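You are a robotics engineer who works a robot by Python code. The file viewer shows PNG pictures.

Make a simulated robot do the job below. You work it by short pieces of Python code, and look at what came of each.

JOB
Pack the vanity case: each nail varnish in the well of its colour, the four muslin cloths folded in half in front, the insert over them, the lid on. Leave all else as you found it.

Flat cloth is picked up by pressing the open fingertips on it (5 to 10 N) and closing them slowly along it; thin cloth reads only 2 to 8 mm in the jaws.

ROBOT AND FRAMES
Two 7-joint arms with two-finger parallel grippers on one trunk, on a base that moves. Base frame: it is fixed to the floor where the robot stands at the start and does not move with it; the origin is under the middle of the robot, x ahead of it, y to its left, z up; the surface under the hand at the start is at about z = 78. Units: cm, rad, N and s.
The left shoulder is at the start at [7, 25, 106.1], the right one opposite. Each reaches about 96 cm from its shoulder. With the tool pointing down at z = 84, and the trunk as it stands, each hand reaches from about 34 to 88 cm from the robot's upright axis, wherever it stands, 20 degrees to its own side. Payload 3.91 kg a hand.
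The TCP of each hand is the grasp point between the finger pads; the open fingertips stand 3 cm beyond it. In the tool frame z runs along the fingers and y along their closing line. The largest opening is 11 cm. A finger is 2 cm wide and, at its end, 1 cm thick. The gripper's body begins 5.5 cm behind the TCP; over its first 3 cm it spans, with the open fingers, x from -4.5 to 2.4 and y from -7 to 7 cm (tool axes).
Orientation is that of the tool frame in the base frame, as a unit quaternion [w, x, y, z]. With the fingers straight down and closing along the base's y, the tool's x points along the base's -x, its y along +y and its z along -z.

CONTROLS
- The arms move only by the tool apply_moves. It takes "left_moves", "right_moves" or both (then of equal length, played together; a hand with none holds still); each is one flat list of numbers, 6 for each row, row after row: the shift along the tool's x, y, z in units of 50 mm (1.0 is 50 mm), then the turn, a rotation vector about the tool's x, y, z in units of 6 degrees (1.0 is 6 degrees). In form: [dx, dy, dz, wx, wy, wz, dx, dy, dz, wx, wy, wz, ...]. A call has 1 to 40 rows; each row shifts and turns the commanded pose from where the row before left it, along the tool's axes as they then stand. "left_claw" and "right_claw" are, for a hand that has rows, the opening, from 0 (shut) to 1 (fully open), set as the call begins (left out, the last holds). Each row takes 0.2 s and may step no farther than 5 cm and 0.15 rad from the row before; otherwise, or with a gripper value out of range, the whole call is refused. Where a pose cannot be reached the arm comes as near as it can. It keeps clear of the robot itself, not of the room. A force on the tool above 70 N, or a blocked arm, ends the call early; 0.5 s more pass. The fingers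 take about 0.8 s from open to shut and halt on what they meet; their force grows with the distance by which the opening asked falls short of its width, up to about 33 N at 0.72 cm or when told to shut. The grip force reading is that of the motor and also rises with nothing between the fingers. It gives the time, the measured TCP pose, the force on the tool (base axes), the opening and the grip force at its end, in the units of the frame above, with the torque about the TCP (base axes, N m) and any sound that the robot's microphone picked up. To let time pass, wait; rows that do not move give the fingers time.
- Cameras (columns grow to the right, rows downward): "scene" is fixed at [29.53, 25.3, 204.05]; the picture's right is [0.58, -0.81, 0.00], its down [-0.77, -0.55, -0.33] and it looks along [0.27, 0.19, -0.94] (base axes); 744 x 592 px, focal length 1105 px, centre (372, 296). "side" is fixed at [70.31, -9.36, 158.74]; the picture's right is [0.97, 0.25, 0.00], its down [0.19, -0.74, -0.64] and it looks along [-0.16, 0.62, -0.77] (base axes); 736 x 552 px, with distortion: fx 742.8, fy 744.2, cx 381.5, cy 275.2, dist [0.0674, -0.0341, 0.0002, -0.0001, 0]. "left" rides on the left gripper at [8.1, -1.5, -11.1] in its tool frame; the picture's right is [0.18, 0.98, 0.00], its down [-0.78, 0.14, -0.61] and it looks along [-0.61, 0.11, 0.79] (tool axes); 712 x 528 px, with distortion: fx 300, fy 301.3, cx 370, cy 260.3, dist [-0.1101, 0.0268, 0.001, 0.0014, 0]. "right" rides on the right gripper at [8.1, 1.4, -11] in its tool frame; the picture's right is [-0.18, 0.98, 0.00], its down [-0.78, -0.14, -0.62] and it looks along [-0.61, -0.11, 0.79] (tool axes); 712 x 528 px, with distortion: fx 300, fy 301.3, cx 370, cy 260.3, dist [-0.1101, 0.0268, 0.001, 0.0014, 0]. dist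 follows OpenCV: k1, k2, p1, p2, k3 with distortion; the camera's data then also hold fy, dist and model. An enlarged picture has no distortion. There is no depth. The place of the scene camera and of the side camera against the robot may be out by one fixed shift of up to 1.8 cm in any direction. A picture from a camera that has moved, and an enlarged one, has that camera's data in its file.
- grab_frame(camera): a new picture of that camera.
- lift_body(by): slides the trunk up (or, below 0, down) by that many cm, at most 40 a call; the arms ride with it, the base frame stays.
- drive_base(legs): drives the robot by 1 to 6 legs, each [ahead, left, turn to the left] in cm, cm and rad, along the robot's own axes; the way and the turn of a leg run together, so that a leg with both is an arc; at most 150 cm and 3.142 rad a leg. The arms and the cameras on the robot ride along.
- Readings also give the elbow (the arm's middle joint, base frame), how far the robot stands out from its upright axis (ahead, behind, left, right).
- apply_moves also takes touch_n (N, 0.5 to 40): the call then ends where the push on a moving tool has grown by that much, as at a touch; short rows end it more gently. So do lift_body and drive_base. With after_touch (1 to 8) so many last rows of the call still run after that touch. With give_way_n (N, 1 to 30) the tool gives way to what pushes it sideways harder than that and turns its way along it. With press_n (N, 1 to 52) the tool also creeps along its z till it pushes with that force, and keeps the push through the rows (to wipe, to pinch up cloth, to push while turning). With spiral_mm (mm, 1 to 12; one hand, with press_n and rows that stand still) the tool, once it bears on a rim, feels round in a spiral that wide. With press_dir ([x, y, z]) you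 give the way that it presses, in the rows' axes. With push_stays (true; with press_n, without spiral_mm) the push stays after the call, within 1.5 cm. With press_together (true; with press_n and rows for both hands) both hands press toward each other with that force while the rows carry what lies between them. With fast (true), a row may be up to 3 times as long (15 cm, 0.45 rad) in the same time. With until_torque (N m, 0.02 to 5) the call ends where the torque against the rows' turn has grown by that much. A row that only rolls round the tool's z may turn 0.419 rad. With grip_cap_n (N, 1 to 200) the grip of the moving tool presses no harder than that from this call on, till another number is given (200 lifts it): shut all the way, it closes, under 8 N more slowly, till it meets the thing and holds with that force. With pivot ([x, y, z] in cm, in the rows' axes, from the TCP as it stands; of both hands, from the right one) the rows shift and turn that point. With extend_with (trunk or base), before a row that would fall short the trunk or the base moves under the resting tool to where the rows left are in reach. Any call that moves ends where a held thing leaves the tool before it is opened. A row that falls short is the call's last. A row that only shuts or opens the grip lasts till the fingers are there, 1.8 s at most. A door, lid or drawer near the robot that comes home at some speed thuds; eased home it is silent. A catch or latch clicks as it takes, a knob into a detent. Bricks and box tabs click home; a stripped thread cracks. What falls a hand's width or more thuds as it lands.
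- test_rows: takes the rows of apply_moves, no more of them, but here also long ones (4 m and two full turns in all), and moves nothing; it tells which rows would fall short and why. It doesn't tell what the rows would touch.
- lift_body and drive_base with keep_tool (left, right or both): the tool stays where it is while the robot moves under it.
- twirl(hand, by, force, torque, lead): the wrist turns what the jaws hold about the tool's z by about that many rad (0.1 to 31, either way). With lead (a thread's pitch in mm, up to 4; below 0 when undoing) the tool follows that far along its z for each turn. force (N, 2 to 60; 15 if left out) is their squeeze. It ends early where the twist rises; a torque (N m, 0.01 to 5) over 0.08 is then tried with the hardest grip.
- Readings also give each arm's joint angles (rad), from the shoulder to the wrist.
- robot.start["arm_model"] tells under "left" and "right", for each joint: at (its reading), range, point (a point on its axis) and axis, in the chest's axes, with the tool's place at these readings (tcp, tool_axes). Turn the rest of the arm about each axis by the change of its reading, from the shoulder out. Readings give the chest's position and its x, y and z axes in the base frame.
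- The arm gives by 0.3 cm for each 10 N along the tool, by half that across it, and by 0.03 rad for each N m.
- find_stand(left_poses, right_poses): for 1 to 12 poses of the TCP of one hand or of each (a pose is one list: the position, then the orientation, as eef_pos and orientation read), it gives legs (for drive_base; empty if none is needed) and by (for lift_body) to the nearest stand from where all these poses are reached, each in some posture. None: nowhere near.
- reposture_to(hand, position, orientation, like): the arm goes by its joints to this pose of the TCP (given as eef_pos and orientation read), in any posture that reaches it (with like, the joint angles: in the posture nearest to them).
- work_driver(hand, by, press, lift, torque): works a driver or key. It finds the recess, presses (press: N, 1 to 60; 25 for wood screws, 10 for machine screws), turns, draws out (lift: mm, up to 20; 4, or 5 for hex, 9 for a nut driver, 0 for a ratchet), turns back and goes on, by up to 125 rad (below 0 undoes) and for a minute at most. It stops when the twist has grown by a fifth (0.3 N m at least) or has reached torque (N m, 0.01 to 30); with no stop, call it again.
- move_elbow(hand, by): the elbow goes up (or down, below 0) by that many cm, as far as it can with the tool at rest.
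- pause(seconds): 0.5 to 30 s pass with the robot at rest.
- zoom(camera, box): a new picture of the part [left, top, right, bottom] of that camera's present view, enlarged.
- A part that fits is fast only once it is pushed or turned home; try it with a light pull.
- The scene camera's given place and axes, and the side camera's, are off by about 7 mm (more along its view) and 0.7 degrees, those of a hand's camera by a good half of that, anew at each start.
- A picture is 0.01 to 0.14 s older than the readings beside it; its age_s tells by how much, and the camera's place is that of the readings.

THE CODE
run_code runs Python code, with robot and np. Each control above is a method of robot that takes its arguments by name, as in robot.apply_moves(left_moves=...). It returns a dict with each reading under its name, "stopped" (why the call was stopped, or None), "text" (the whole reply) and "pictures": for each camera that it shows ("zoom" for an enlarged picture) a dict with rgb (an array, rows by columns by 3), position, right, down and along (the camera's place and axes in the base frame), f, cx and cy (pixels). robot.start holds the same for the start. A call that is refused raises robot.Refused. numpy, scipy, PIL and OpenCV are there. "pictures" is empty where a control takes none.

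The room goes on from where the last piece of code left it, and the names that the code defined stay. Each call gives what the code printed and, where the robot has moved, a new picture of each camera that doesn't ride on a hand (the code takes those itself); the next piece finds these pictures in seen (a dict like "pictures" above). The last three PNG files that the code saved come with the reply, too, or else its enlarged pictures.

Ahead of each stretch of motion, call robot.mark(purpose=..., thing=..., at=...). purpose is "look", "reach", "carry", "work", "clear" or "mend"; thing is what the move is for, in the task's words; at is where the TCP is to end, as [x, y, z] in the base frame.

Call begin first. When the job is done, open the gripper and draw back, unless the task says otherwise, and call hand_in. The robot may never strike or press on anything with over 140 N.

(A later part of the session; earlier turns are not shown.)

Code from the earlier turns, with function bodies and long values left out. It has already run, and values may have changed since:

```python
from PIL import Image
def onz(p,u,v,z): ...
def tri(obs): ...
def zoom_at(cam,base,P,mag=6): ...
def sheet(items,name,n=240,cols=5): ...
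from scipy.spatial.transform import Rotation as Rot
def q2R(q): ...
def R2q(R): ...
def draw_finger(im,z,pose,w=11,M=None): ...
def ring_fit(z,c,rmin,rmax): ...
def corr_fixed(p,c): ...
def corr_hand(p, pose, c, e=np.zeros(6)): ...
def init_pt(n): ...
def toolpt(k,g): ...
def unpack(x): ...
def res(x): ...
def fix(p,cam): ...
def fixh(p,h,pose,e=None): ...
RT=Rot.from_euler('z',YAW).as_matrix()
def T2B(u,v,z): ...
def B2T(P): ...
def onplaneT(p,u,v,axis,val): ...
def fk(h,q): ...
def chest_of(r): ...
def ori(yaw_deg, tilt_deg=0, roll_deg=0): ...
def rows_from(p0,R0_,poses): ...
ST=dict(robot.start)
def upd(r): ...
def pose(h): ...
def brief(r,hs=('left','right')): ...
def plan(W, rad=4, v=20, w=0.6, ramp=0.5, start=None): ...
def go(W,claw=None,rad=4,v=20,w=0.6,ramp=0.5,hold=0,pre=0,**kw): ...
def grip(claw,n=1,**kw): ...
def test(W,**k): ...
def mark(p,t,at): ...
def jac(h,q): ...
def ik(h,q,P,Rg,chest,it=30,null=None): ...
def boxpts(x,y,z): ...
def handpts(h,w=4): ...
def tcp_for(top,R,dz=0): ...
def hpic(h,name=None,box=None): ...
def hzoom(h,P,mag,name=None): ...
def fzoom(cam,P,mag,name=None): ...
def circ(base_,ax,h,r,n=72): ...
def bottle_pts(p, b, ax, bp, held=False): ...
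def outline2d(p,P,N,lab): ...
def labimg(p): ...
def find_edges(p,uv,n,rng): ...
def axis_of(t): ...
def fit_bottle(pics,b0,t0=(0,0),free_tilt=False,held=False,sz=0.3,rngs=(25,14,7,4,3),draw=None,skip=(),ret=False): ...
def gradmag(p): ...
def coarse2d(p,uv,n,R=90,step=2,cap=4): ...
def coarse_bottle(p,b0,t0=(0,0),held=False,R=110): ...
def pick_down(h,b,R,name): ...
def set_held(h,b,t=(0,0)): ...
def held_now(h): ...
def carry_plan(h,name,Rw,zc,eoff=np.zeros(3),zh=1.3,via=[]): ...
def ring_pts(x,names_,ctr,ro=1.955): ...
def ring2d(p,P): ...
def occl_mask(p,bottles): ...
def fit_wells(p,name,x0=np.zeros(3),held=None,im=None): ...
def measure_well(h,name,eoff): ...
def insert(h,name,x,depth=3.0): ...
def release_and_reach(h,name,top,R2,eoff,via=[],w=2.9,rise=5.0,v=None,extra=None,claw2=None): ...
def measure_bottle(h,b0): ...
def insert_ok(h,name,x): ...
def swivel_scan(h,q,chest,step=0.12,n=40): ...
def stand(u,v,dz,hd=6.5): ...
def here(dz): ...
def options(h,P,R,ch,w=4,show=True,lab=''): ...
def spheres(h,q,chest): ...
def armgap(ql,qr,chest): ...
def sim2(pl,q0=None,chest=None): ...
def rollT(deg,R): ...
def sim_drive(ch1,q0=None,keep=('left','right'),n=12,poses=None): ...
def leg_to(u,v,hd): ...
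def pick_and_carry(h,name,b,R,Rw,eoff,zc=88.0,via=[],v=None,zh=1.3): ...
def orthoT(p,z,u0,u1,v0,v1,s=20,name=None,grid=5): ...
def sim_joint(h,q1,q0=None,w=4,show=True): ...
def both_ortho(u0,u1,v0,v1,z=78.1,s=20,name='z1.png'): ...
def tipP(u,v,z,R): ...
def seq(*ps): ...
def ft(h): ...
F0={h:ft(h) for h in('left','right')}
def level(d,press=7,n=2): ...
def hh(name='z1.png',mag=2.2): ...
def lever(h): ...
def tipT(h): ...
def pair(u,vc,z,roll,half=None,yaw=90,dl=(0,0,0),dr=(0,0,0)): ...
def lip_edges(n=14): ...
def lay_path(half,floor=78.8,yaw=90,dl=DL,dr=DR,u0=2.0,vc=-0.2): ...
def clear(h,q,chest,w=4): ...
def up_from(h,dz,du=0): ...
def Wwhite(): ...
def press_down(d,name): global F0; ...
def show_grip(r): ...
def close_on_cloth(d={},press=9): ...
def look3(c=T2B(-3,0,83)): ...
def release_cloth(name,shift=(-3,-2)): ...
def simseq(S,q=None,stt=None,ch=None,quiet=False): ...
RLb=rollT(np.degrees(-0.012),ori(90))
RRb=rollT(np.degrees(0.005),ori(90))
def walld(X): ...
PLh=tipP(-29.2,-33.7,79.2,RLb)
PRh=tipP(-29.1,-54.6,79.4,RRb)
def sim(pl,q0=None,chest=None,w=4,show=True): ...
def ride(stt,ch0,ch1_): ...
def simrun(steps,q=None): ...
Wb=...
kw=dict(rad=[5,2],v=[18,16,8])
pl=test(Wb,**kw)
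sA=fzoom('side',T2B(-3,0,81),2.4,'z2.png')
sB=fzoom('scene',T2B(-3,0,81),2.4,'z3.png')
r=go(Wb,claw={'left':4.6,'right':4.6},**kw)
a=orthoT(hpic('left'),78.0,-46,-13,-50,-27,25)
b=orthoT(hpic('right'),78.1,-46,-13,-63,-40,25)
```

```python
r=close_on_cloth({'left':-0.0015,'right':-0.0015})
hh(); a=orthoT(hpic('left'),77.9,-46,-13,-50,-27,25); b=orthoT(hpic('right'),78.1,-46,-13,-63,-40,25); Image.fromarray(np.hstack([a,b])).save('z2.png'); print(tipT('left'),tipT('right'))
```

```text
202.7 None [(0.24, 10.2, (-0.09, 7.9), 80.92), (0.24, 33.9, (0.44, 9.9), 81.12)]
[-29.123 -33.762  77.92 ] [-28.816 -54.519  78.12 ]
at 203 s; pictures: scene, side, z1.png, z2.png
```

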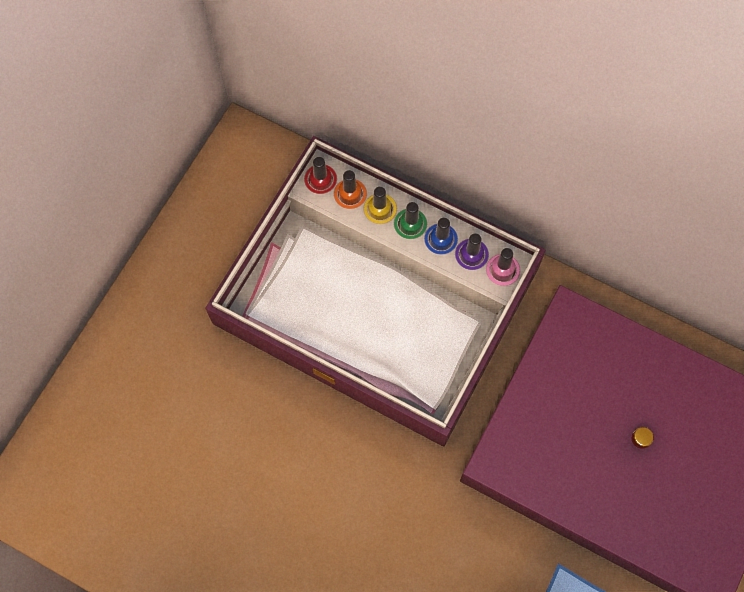

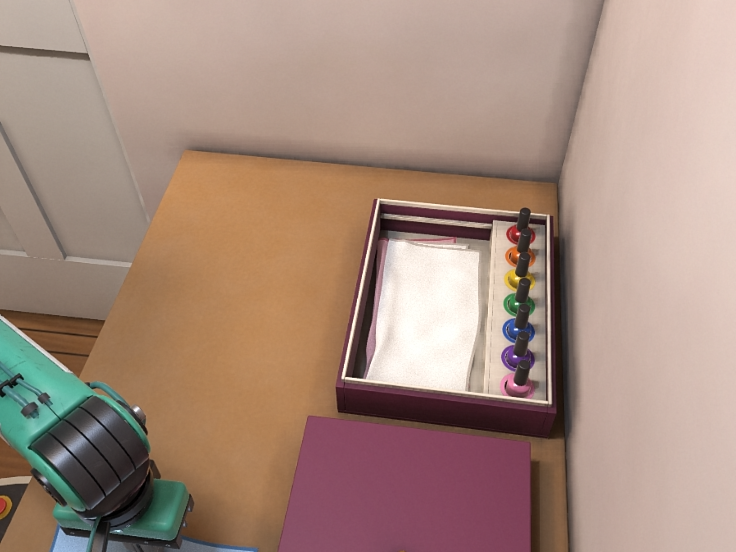

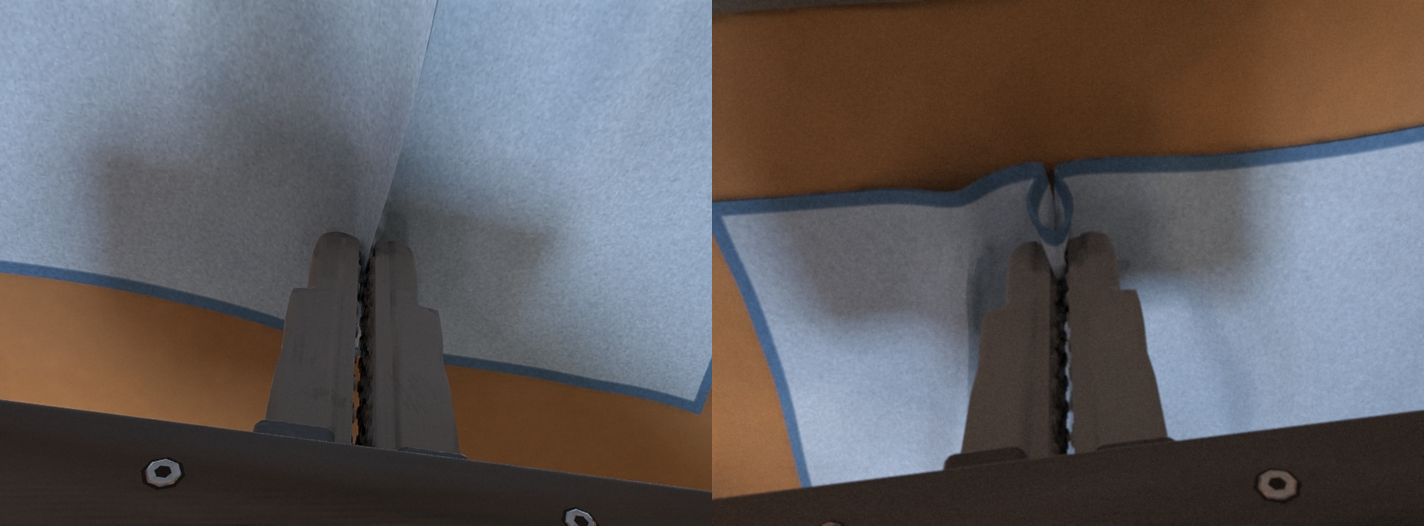

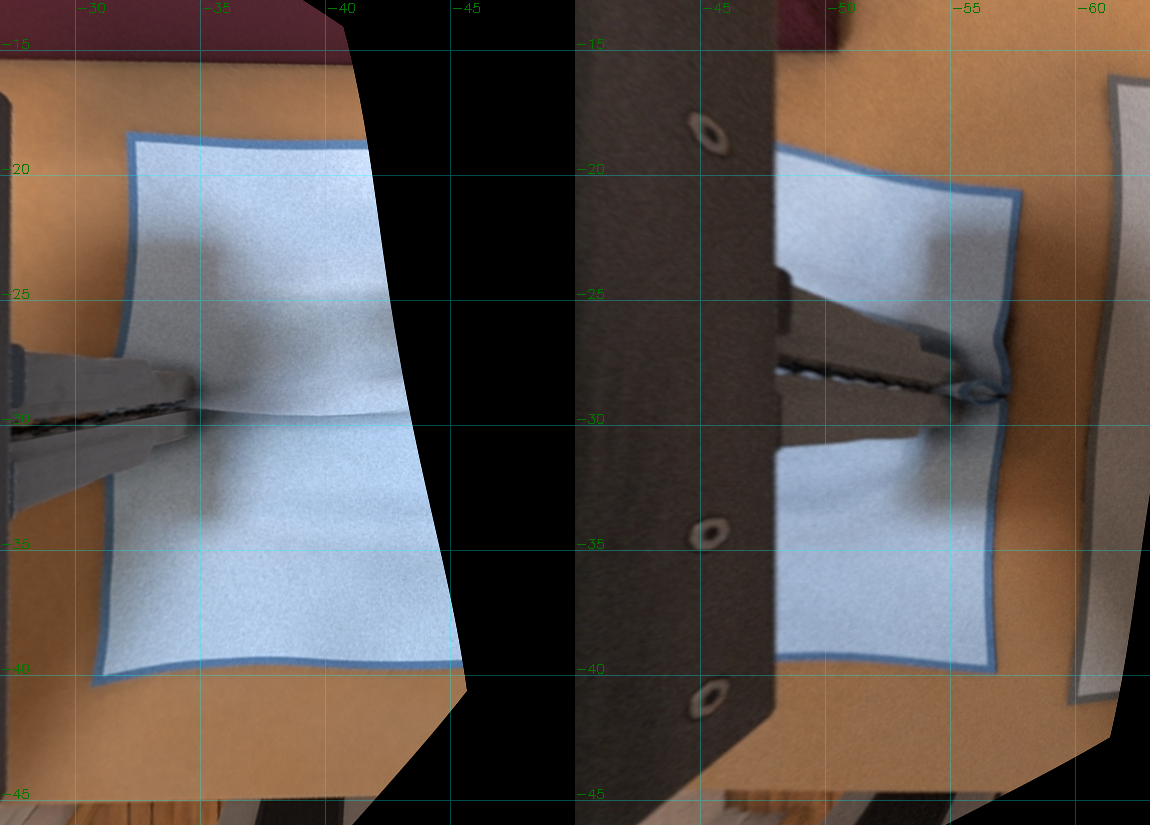

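```python
HALF=(tipT('left')[1]-tipT('right')[1])/2; vcb=(tipT('left')[1]+tipT('right')[1])/2; print(HALF,vcb)
k=dict(half=HALF,dl=(-0.2,0,-0.1),dr=(0.2,0,0.1))
first={h:(pose(h)[0]+[0,0,3],pose(h)[1]) for h in F0}
# turn the cloth a little on the way up, so that it is square to the case after the base has turned
def yawed(p,deg,c):
    Q=Rot.from_euler('z',np.radians(deg)).as_matrix(); c=T2B(c[0],c[1],0); return {h:(c+Q@(P-c),Q@R) for h,(P,R) in p.items()}
S=[first,pair(-28.3,vcb+0.3,91.5,14,**k),yawed(pair(-23,vcb+2,97,23,**k),-8,(-23,vcb+2))]
W=seq(*S); kw=dict(rad=[2,4],v=[5,10,12],ramp=0.6)
pl=test(W,**kw); sim(pl); sim2(pl)
mark('carry','blue muslin cloth',pair(-7.5,0,82.5,16,**k)['left'][0])
r=go(W,grip_cap_n=200,pre=1,**kw); brief(r)
a=hpic('left'); b=hpic('right'); Image.fromarray(np.hstack([a['rgb'],b['rgb']])).save('z1.png')
simrun([('drive',(-70.3,-16,31.1,16)),('lay',[pair(-12,-3,98,20,**k),pair(2.5,0,97.8,15,**k),pair(2.5,0,91,15,**k),pair(-7.5,0,83,16,**k),pair(-7.5,0,90,16,**k)])]);
```

```text
10.378392548002449 -44.140434010309775
15 rows: every row is in reach
l e0.000 arm 34.2 wrist 38.2 hand 33.2 low 90.4 elb [-55. -12.  98.] J2min -0.04 J3 0.53 J4 1.71..2.13 J6 1.85 J7 2.14
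r e0.000 arm 8.8 wrist 28.2 hand 23.0 low 92.0 elb [-58. -71.  99.] J2min 0.25 J3 0.63 J4 1.73..2.15 J6 1.85 J7 1.05
arm gap min 4.3 end 4.4
stopped: None t 206.4
  left T [-22.93 -31.61  99.35] F [0.3, -3.9, -0.3] w 0.24 g 10.1 elbowT [-55.8 -11.7  97.4] q [0.075, 0.044, -0.489, 2.136, -0.099, -1.817, 1.993]
  right T [-25.57 -52.27  99.55] F [0.1, 3.2, -0.6] w 0.24 g 33.0 elbowT [-58.4 -71.6  99.1] q [0.182, 0.257, -0.628, 2.164, 0.066, -1.84, -0.857]
drive (-70.3, -16, 31.1, 16) [array([-26.,   1., 100.]), array([-23., -20., 100.])] [np.float64(12.8), np.float64(34.5)]
lay
l e0.000 arm 7.3 wrist 13.1 hand 8.4 low 90.8 elb [-49.  15. 102.] J2min 0.00 J3 0.47 J4 1.07..2.11 J6 1.81 J7 1.98
r e0.000 arm 13.1 wrist 12.4 hand 8.0 low 92.3 elb [-40. -35. 103.] J2min -0.05 J3 0.63 J4 1.11..2.14 J6 1.87 J7 0.93
arm gap min 4.4 end 4.4
at 207 s; pictures: scene, side, z1.png
```

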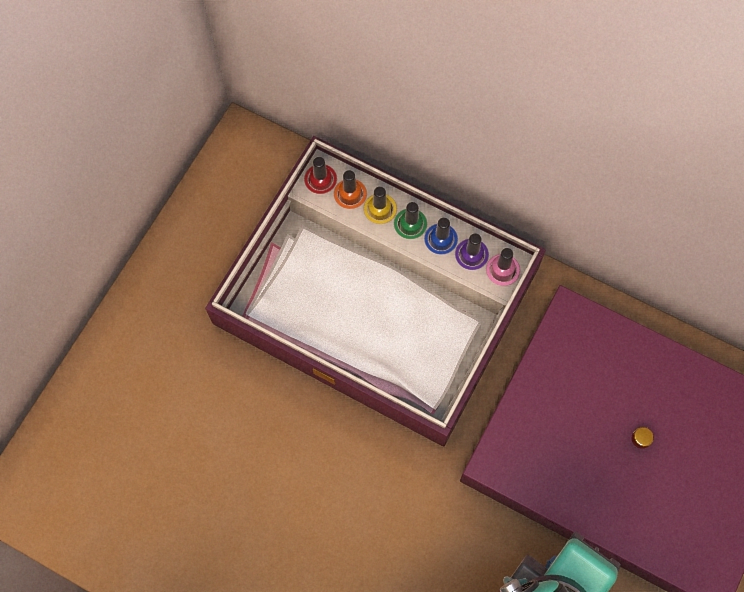

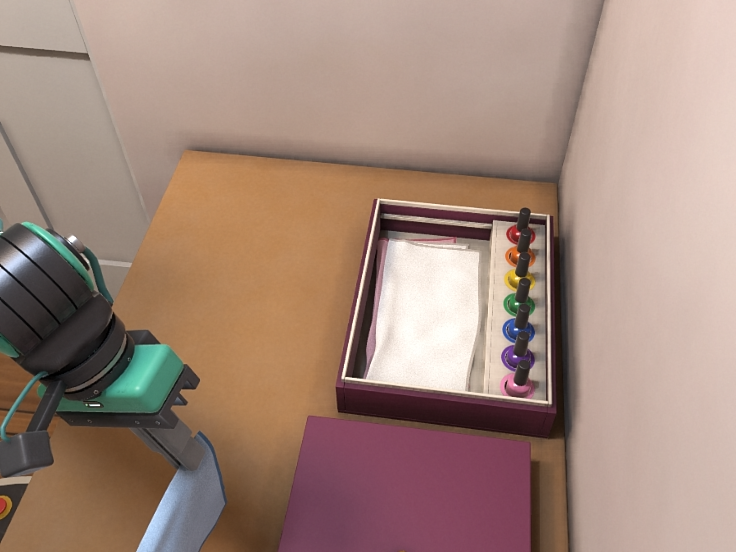

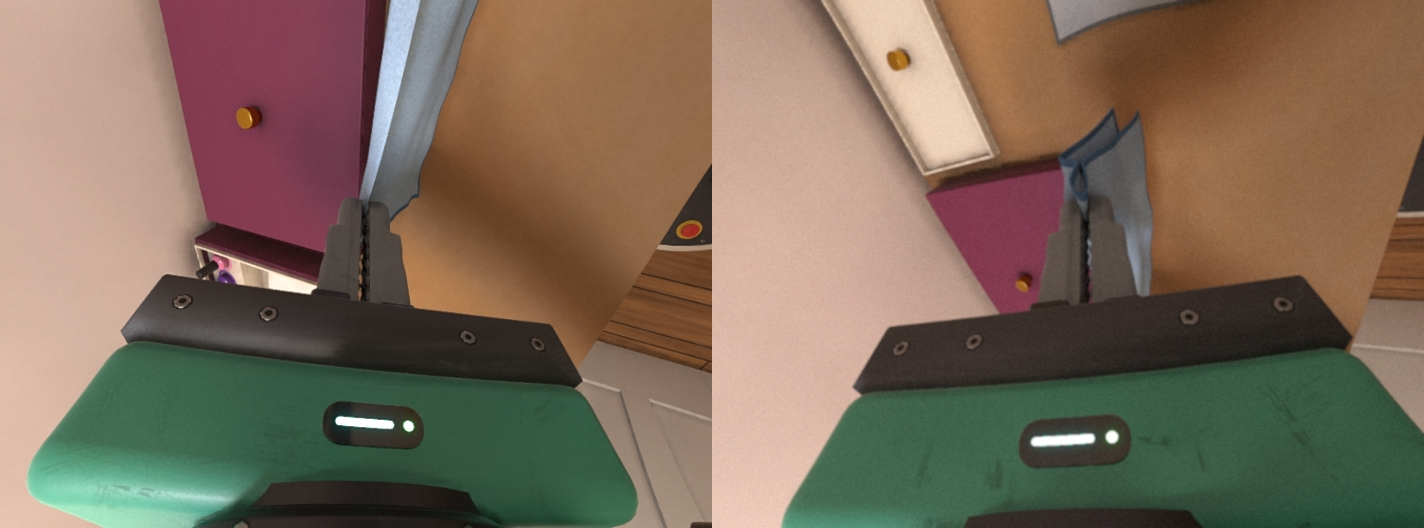

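```python
r=upd(robot.drive_base(legs=[leg_to(-70.7,-16,16)])); brief(r); print(ST['robot x, y, heading'],B2T([*ST['robot x, y, heading'][:2],0]))
DL=(-0.5,0.15,-0.05); DR=(0.1,0.15,0.1); vc=0.1; k=dict(half=HALF-0.12,dl=DL,dr=DR)
S=[pair(-12,-3,98,20,**k),pair(2.3,vc,97.8,15,**k),pair(2.3,vc,93,15,**k)]
W=seq(*S); kw=dict(rad=[5,3],v=[14,13,8],ramp=0.6)
pl=test(W,**kw); q=sim(pl); sim2(pl)
if ST['left_gripper_width']>0.1:
    r=go(W,**kw); brief(r); look3(T2B(-1,0,85))
```

```text
stopped: None t 210.1
  left T [-26.15   1.04  99.29] F [1.2, -3.0, 0.1] w 0.24 g 10.7 elbowT [-63.1  11.4  97.4] q [0.075, 0.044, -0.489, 2.135, -0.099, -1.815, 1.993]
  right T [-23.18 -19.52  99.56] F [-0.4, 2.9, -0.4] w 0.24 g 32.6 elbowT [-49.5 -46.9  99.1] q [0.183, 0.255, -0.628, 2.162, 0.066, -1.841, -0.857]
[-3.53, 27.11, 0.278] [-70.7   -16.103   0.   ]
17 rows: every row is in reach
l e0.000 arm 7.9 wrist 13.0 hand 8.6 low 90.7 elb [-40.  14. 108.] J2min 0.01 J3 0.48 J4 1.09..2.12 J6 1.81 J7 1.98
r e0.000 arm 13.1 wrist 12.4 hand 8.0 low 92.3 elb [-33. -32. 109.] J2min -0.05 J3 0.63 J4 1.11..2.14 J6 1.87 J7 0.93
arm gap min 4.2 end 4.2
stopped: None t 214.8
  left T [ 0.99 10.39 95.9 ] F [0.3, -0.1, -0.2] w 0.24 g 10.7 elbowT [-40.7  14.1 107.9] q [0.703, 0.009, -0.302, 1.129, 0.178, -1.538, 1.677]
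  right T [  1.7  -10.08  96.  ] F [0.1, 0.1, -0.5] w 0.24 g 33.0 elbowT [-32.7 -32.5 108.4] q [0.723, -0.038, -0.536, 1.141, 0.157, -1.581, -0.913]
at 215 s; pictures: scene, side, z1.png, z2.png, z3.png
```

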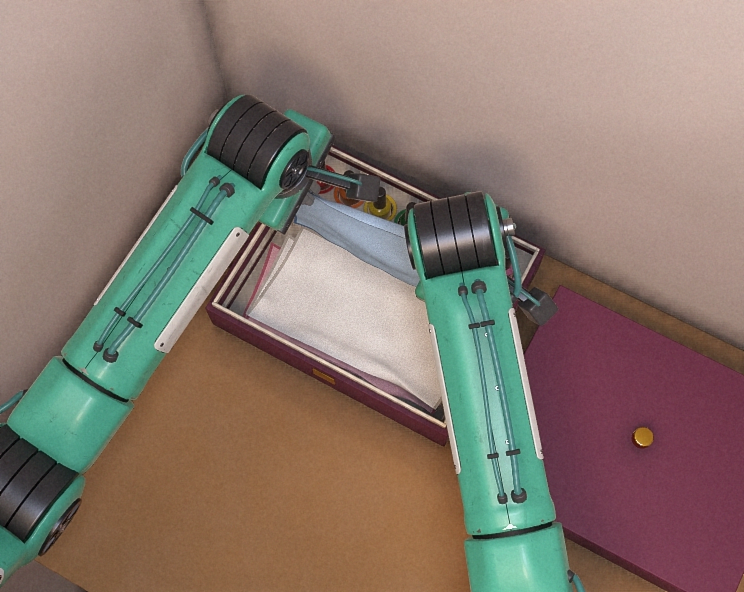

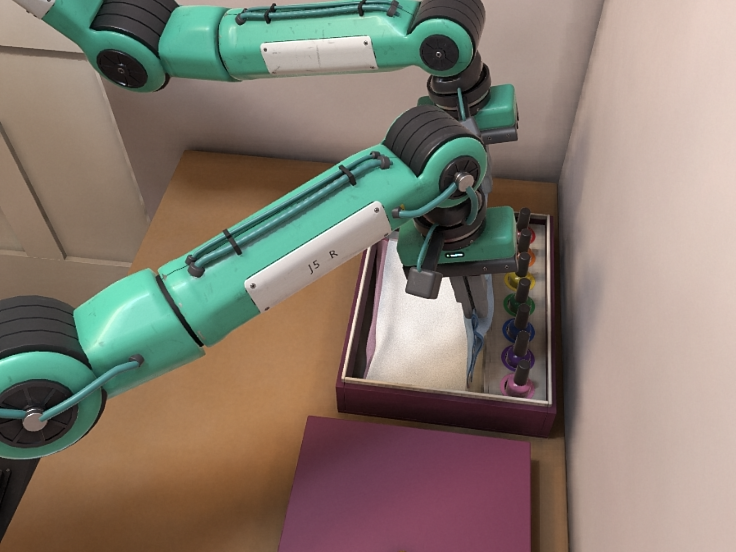

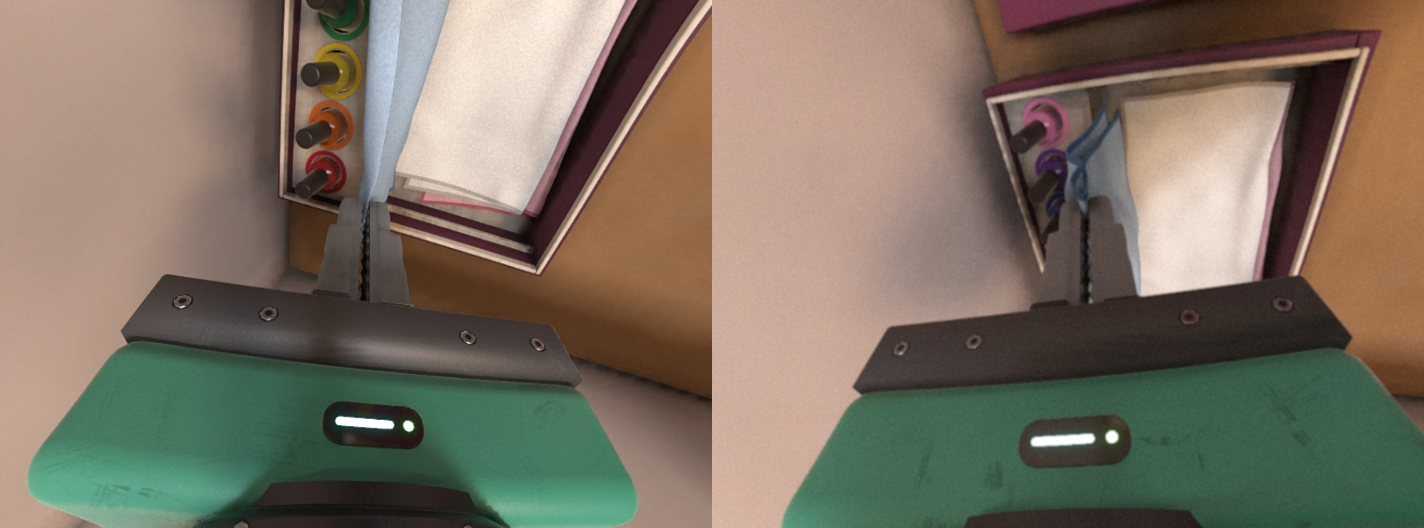

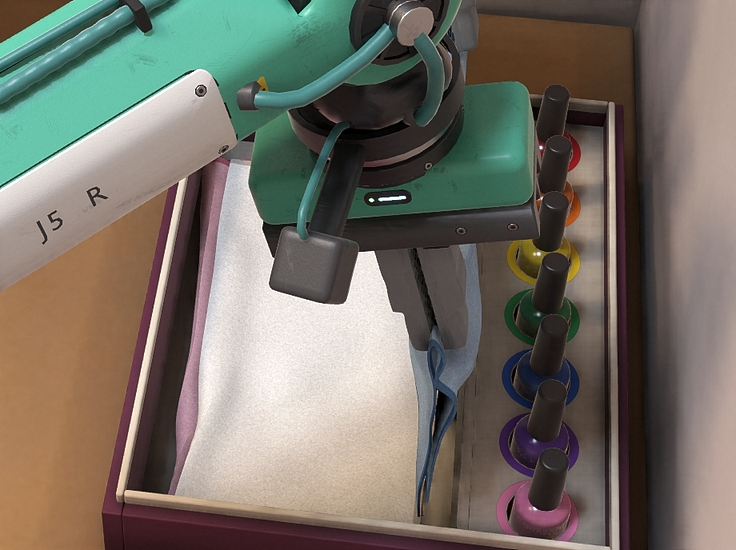

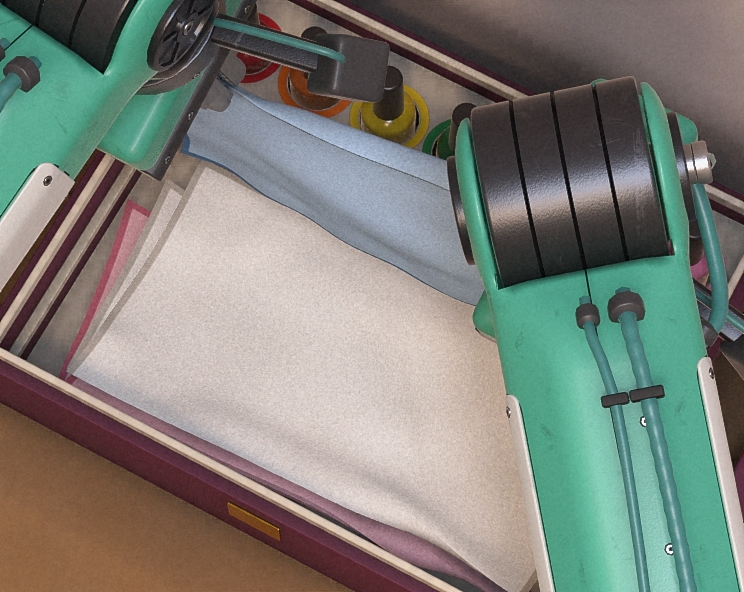

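```python
sA=fzoom('side',T2B(-1,0,85),2.4); sB=fzoom('scene',T2B(-1,0,85),2.4)
for z in(81.5,82.5,83.5):
    print(z,'scene',[B2T(onz(sB,*uv,z)).round(1)[:2] for uv in[(181,150),(250,187),(330,236),(400,272),(476,305)]])
    p=hpic('left'); print('   left ',[(B2T(onz(p,*uv,z))-[-0.5,0.5,0]).round(1)[:2] for uv in[(392,188),(398,160),(415,110),(432,60),(449,0)]])
    p=hpic('right'); print('   right',[(B2T(onz(p,*uv,z))).round(1)[:2] for uv in[(393,106),(407,111),(413,170),(424,230),(428,290)]])
hzoom('right',T2B(2,-12,87),3,'z1.png'); hzoom('left',T2B(2,8,84),2,'z2.png');
```

```text
81.5 scene [array([ 2.4, 12.7]), array([2.3, 8.7]), array([1.9, 3.9]), array([1.9, 0. ]), array([ 2.1, -4.1])]
   left  [array([ 2.3, 12.8]), array([ 2.3, 10.2]), array([1.9, 5.9]), array([1.6, 2.3]), array([ 1.5, -1.4])]
   right [array([  3.6, -13.1]), array([  2.6, -12.6]), array([ 2.6, -7.7]), array([ 2.1, -1.5]), array([2.2, 6.6])]
82.5 scene [array([ 2. , 12.4]), array([1.9, 8.4]), array([1.6, 3.7]), array([ 1.5, -0.2]), array([ 1.8, -4.2])]
   left  [array([ 2.2, 12.3]), array([2.2, 9.8]), array([1.8, 5.8]), array([1.5, 2.3]), array([ 1.4, -1.3])]
   right [array([  3.4, -13.3]), array([  2.4, -12.8]), array([ 2.4, -8.1]), array([ 2. , -2.2]), array([2.1, 5.6])]
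83.5 scene [array([ 1.7, 12.1]), array([1.6, 8.2]), array([1.2, 3.5]), array([ 1.2, -0.3]), array([ 1.5, -4.3])]
   left  [array([ 2.1, 11.9]), array([2.1, 9.5]), array([1.7, 5.6]), array([1.4, 2.3]), array([ 1.3, -1.1])]
   right [array([  3.2, -13.5]), array([  2.2, -13. ]), array([ 2.2, -8.5]), array([ 1.8, -2.8]), array([1.9, 4.6])]
at 215 s; pictures: z1.png, z2.png
```

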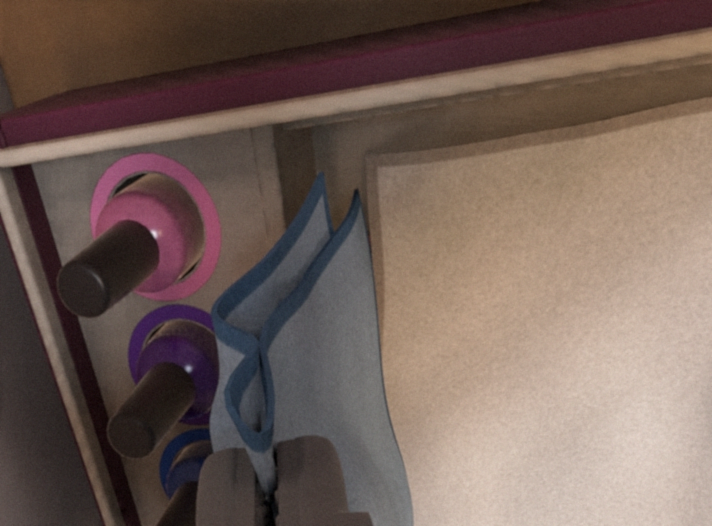

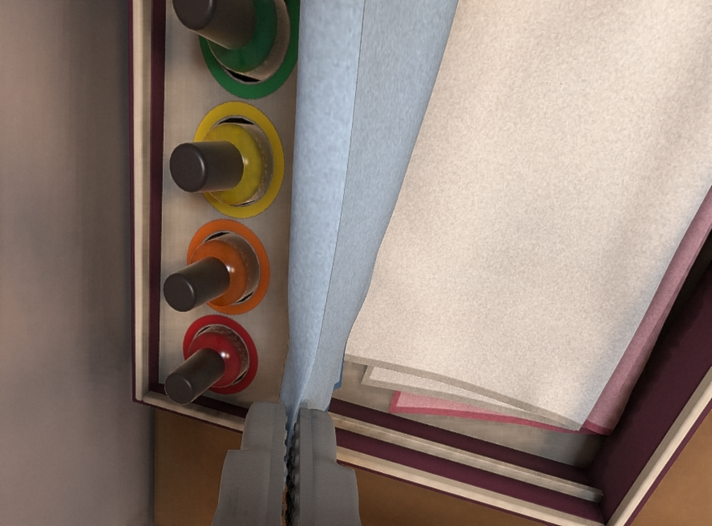

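```python
k=dict(half=HALF-0.05,dl=DL,dr=DR)
S=[pair(3.1,vc,91.7,14,**k),pair(0.6,vc,89.7,15,**k),pair(-3.2,vc,85.6,17,**k),pair(-7.4,vc,82.6,16,**k)]
W=seq(*S); kw=dict(rad=[0.7,1.5,2],v=[5,5,5,5],ramp=0.5)
pl=test(W,**kw); sim(pl)
r=go(W,**kw); brief(r); look3(T2B(-3,0,82));
```

```text
18 rows: every row is in reach
l e0.000 arm 7.7 wrist 12.9 hand 8.0 low 94.4 elb [-51.  15. 101.] J2min 0.00 J3 0.32 J4 1.04..1.33 J6 1.53 J7 1.70
r e0.000 arm 12.3 wrist 11.6 hand 7.4 low 95.2 elb [-41. -35. 102.] J2min -0.05 J3 0.62 J4 1.06..1.29 J6 1.57 J7 0.93
stopped: None t 218.9
  left T [-8.73 10.57 85.42] F [0.5, -0.4, -0.1] w 0.24 g 10.0 elbowT [-51.1  14.9 101.1] q [0.398, 0.073, -0.318, 1.34, 0.15, -1.415, 1.703]
  right T [ -8.23 -10.01  85.62] F [0.3, 0.1, -0.4] w 0.24 g 32.7 elbowT [-41.1 -35.  101.9] q [0.452, -0.009, -0.602, 1.302, 0.059, -1.478, -0.824]
at 219 s; pictures: scene, side, z1.png, z2.png, z3.png
```

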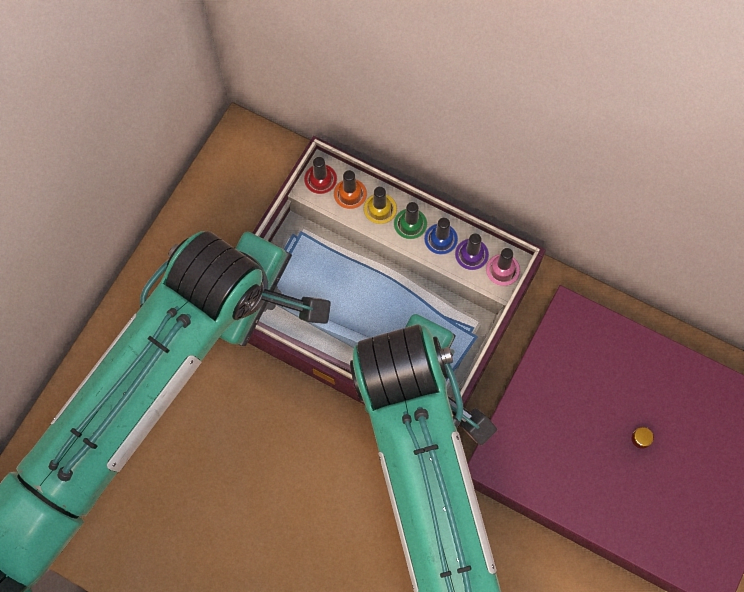

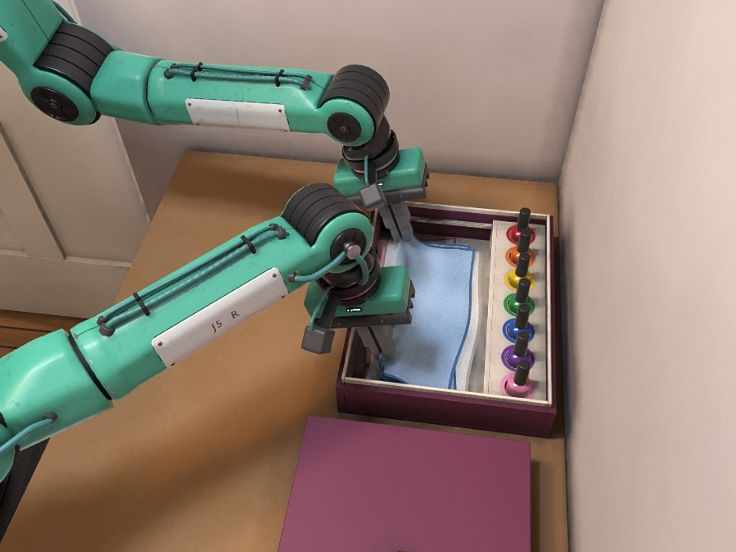

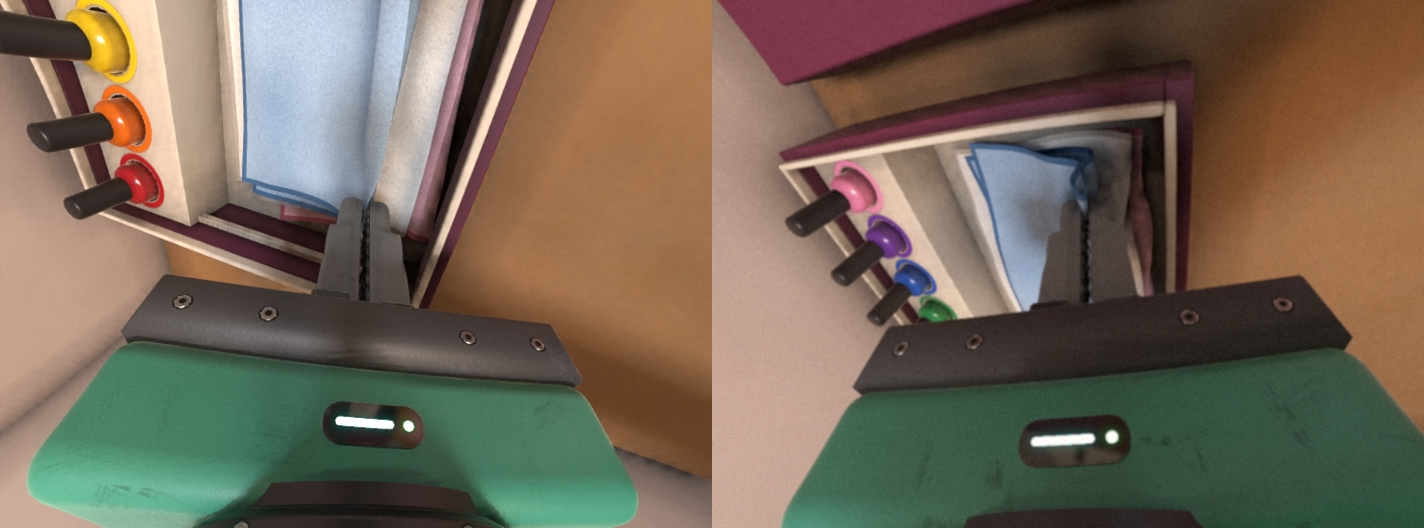

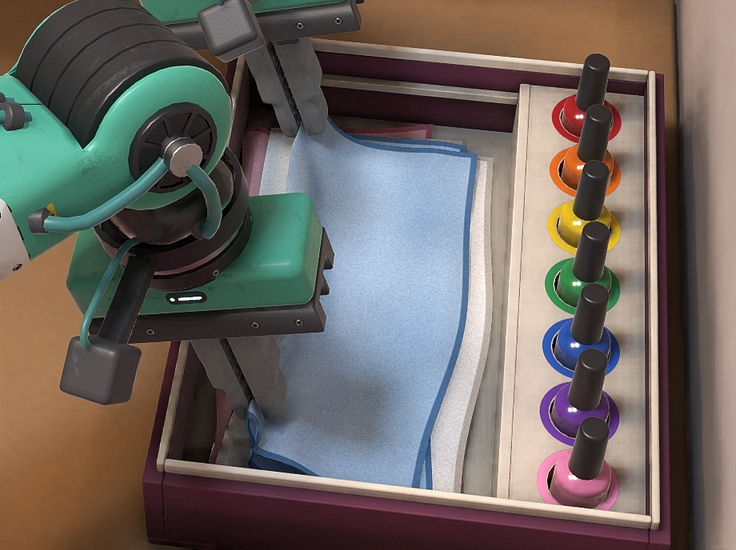

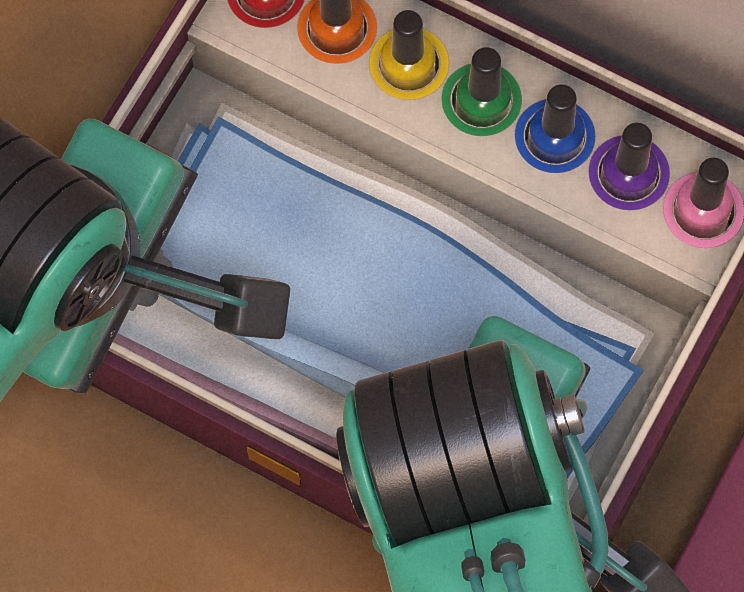

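```python
print(tipT('left'), tipT('right'))
```

```text
[-7.895 10.572 82.539] [ -7.419 -10.002  82.731]
at 219 s; pictures: none, as the robot has not moved
```

```python
release_cloth('blue',(-4,-3))
p=fzoom('side',T2B(-3.5,0,80),3,'s1'); p=fzoom('scene',T2B(-3.5,0,80),3,'s2')
hh()
```

```text
stopped: None t 221.9
  left T [-12.66   7.54  92.94] F [0.4, 0.0, -0.2] w 1.84 g 0.0 elbowT [-52.9  14.3 100.2] q [0.346, 0.066, -0.342, 1.63, 0.122, -1.656, 1.765]
  right T [-12.23 -13.04  93.04] F [0.2, -0.3, -0.6] w 1.86 g 0.0 elbowT [-42.9 -38.2 100.8] q [0.389, 0.063, -0.588, 1.634, 0.082, -1.717, -0.82]
Traceback (most recent call last):
  File "code92", line 2, in <module>
    p=fzoom('side',T2B(-3.5,0,80),3,'s1'); p=fzoom('scene',T2B(-3.5,0,80),3,'s2')
  File "code14", line 14, in fzoom
    if name: save(z,name)
             ~~~~^^^^^^^^
  File "code1", line 7, in save
    Image.fromarray(p['rgb']).save(name)
    ~~~~~~~~~~~~~~~~~~~~~~~~~~~~~~^^^^^^
ValueError: unknown file extension:
at 222 s; pictures: scene, side, 486_zoom.png
```

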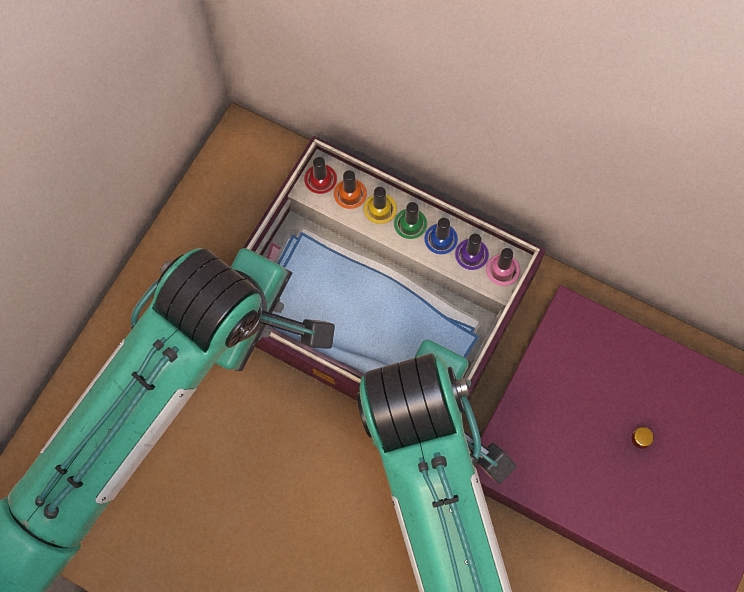

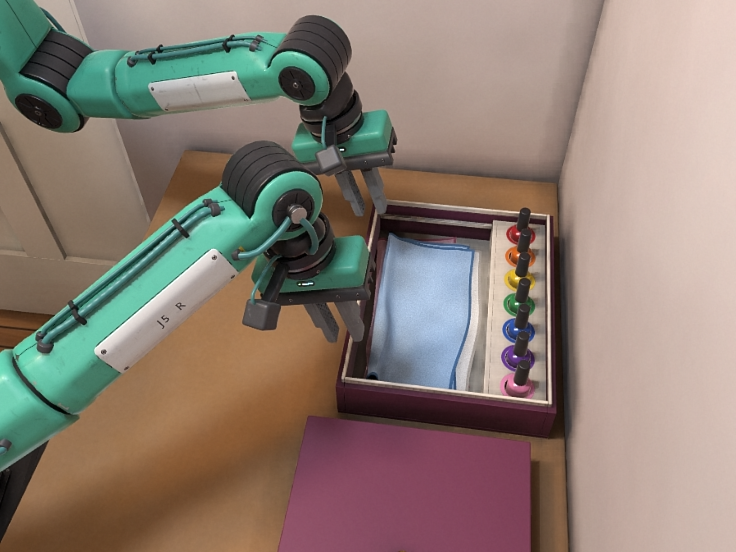

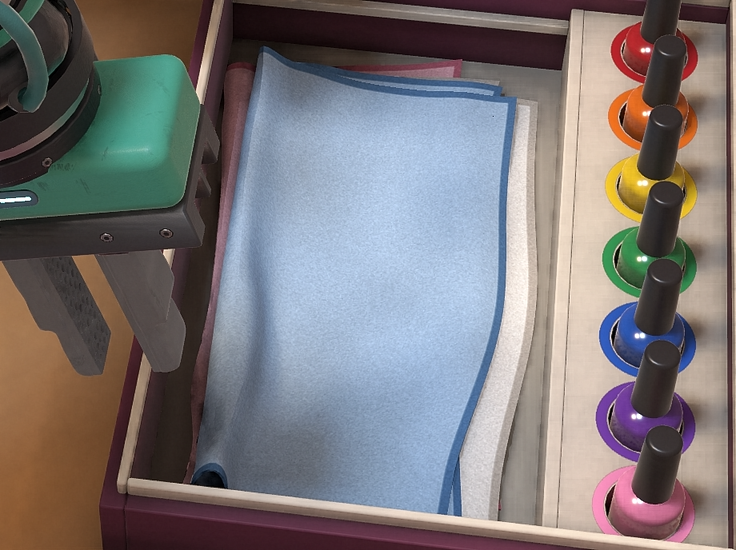

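```python
pL=hpic('left','hL.png'); pR=hpic('right','hR.png')
p=fzoom('scene',T2B(-3.5,0,80),3,'s2.png')
```

```text
at 222 s; pictures: hL.png, hR.png, s2.png
```

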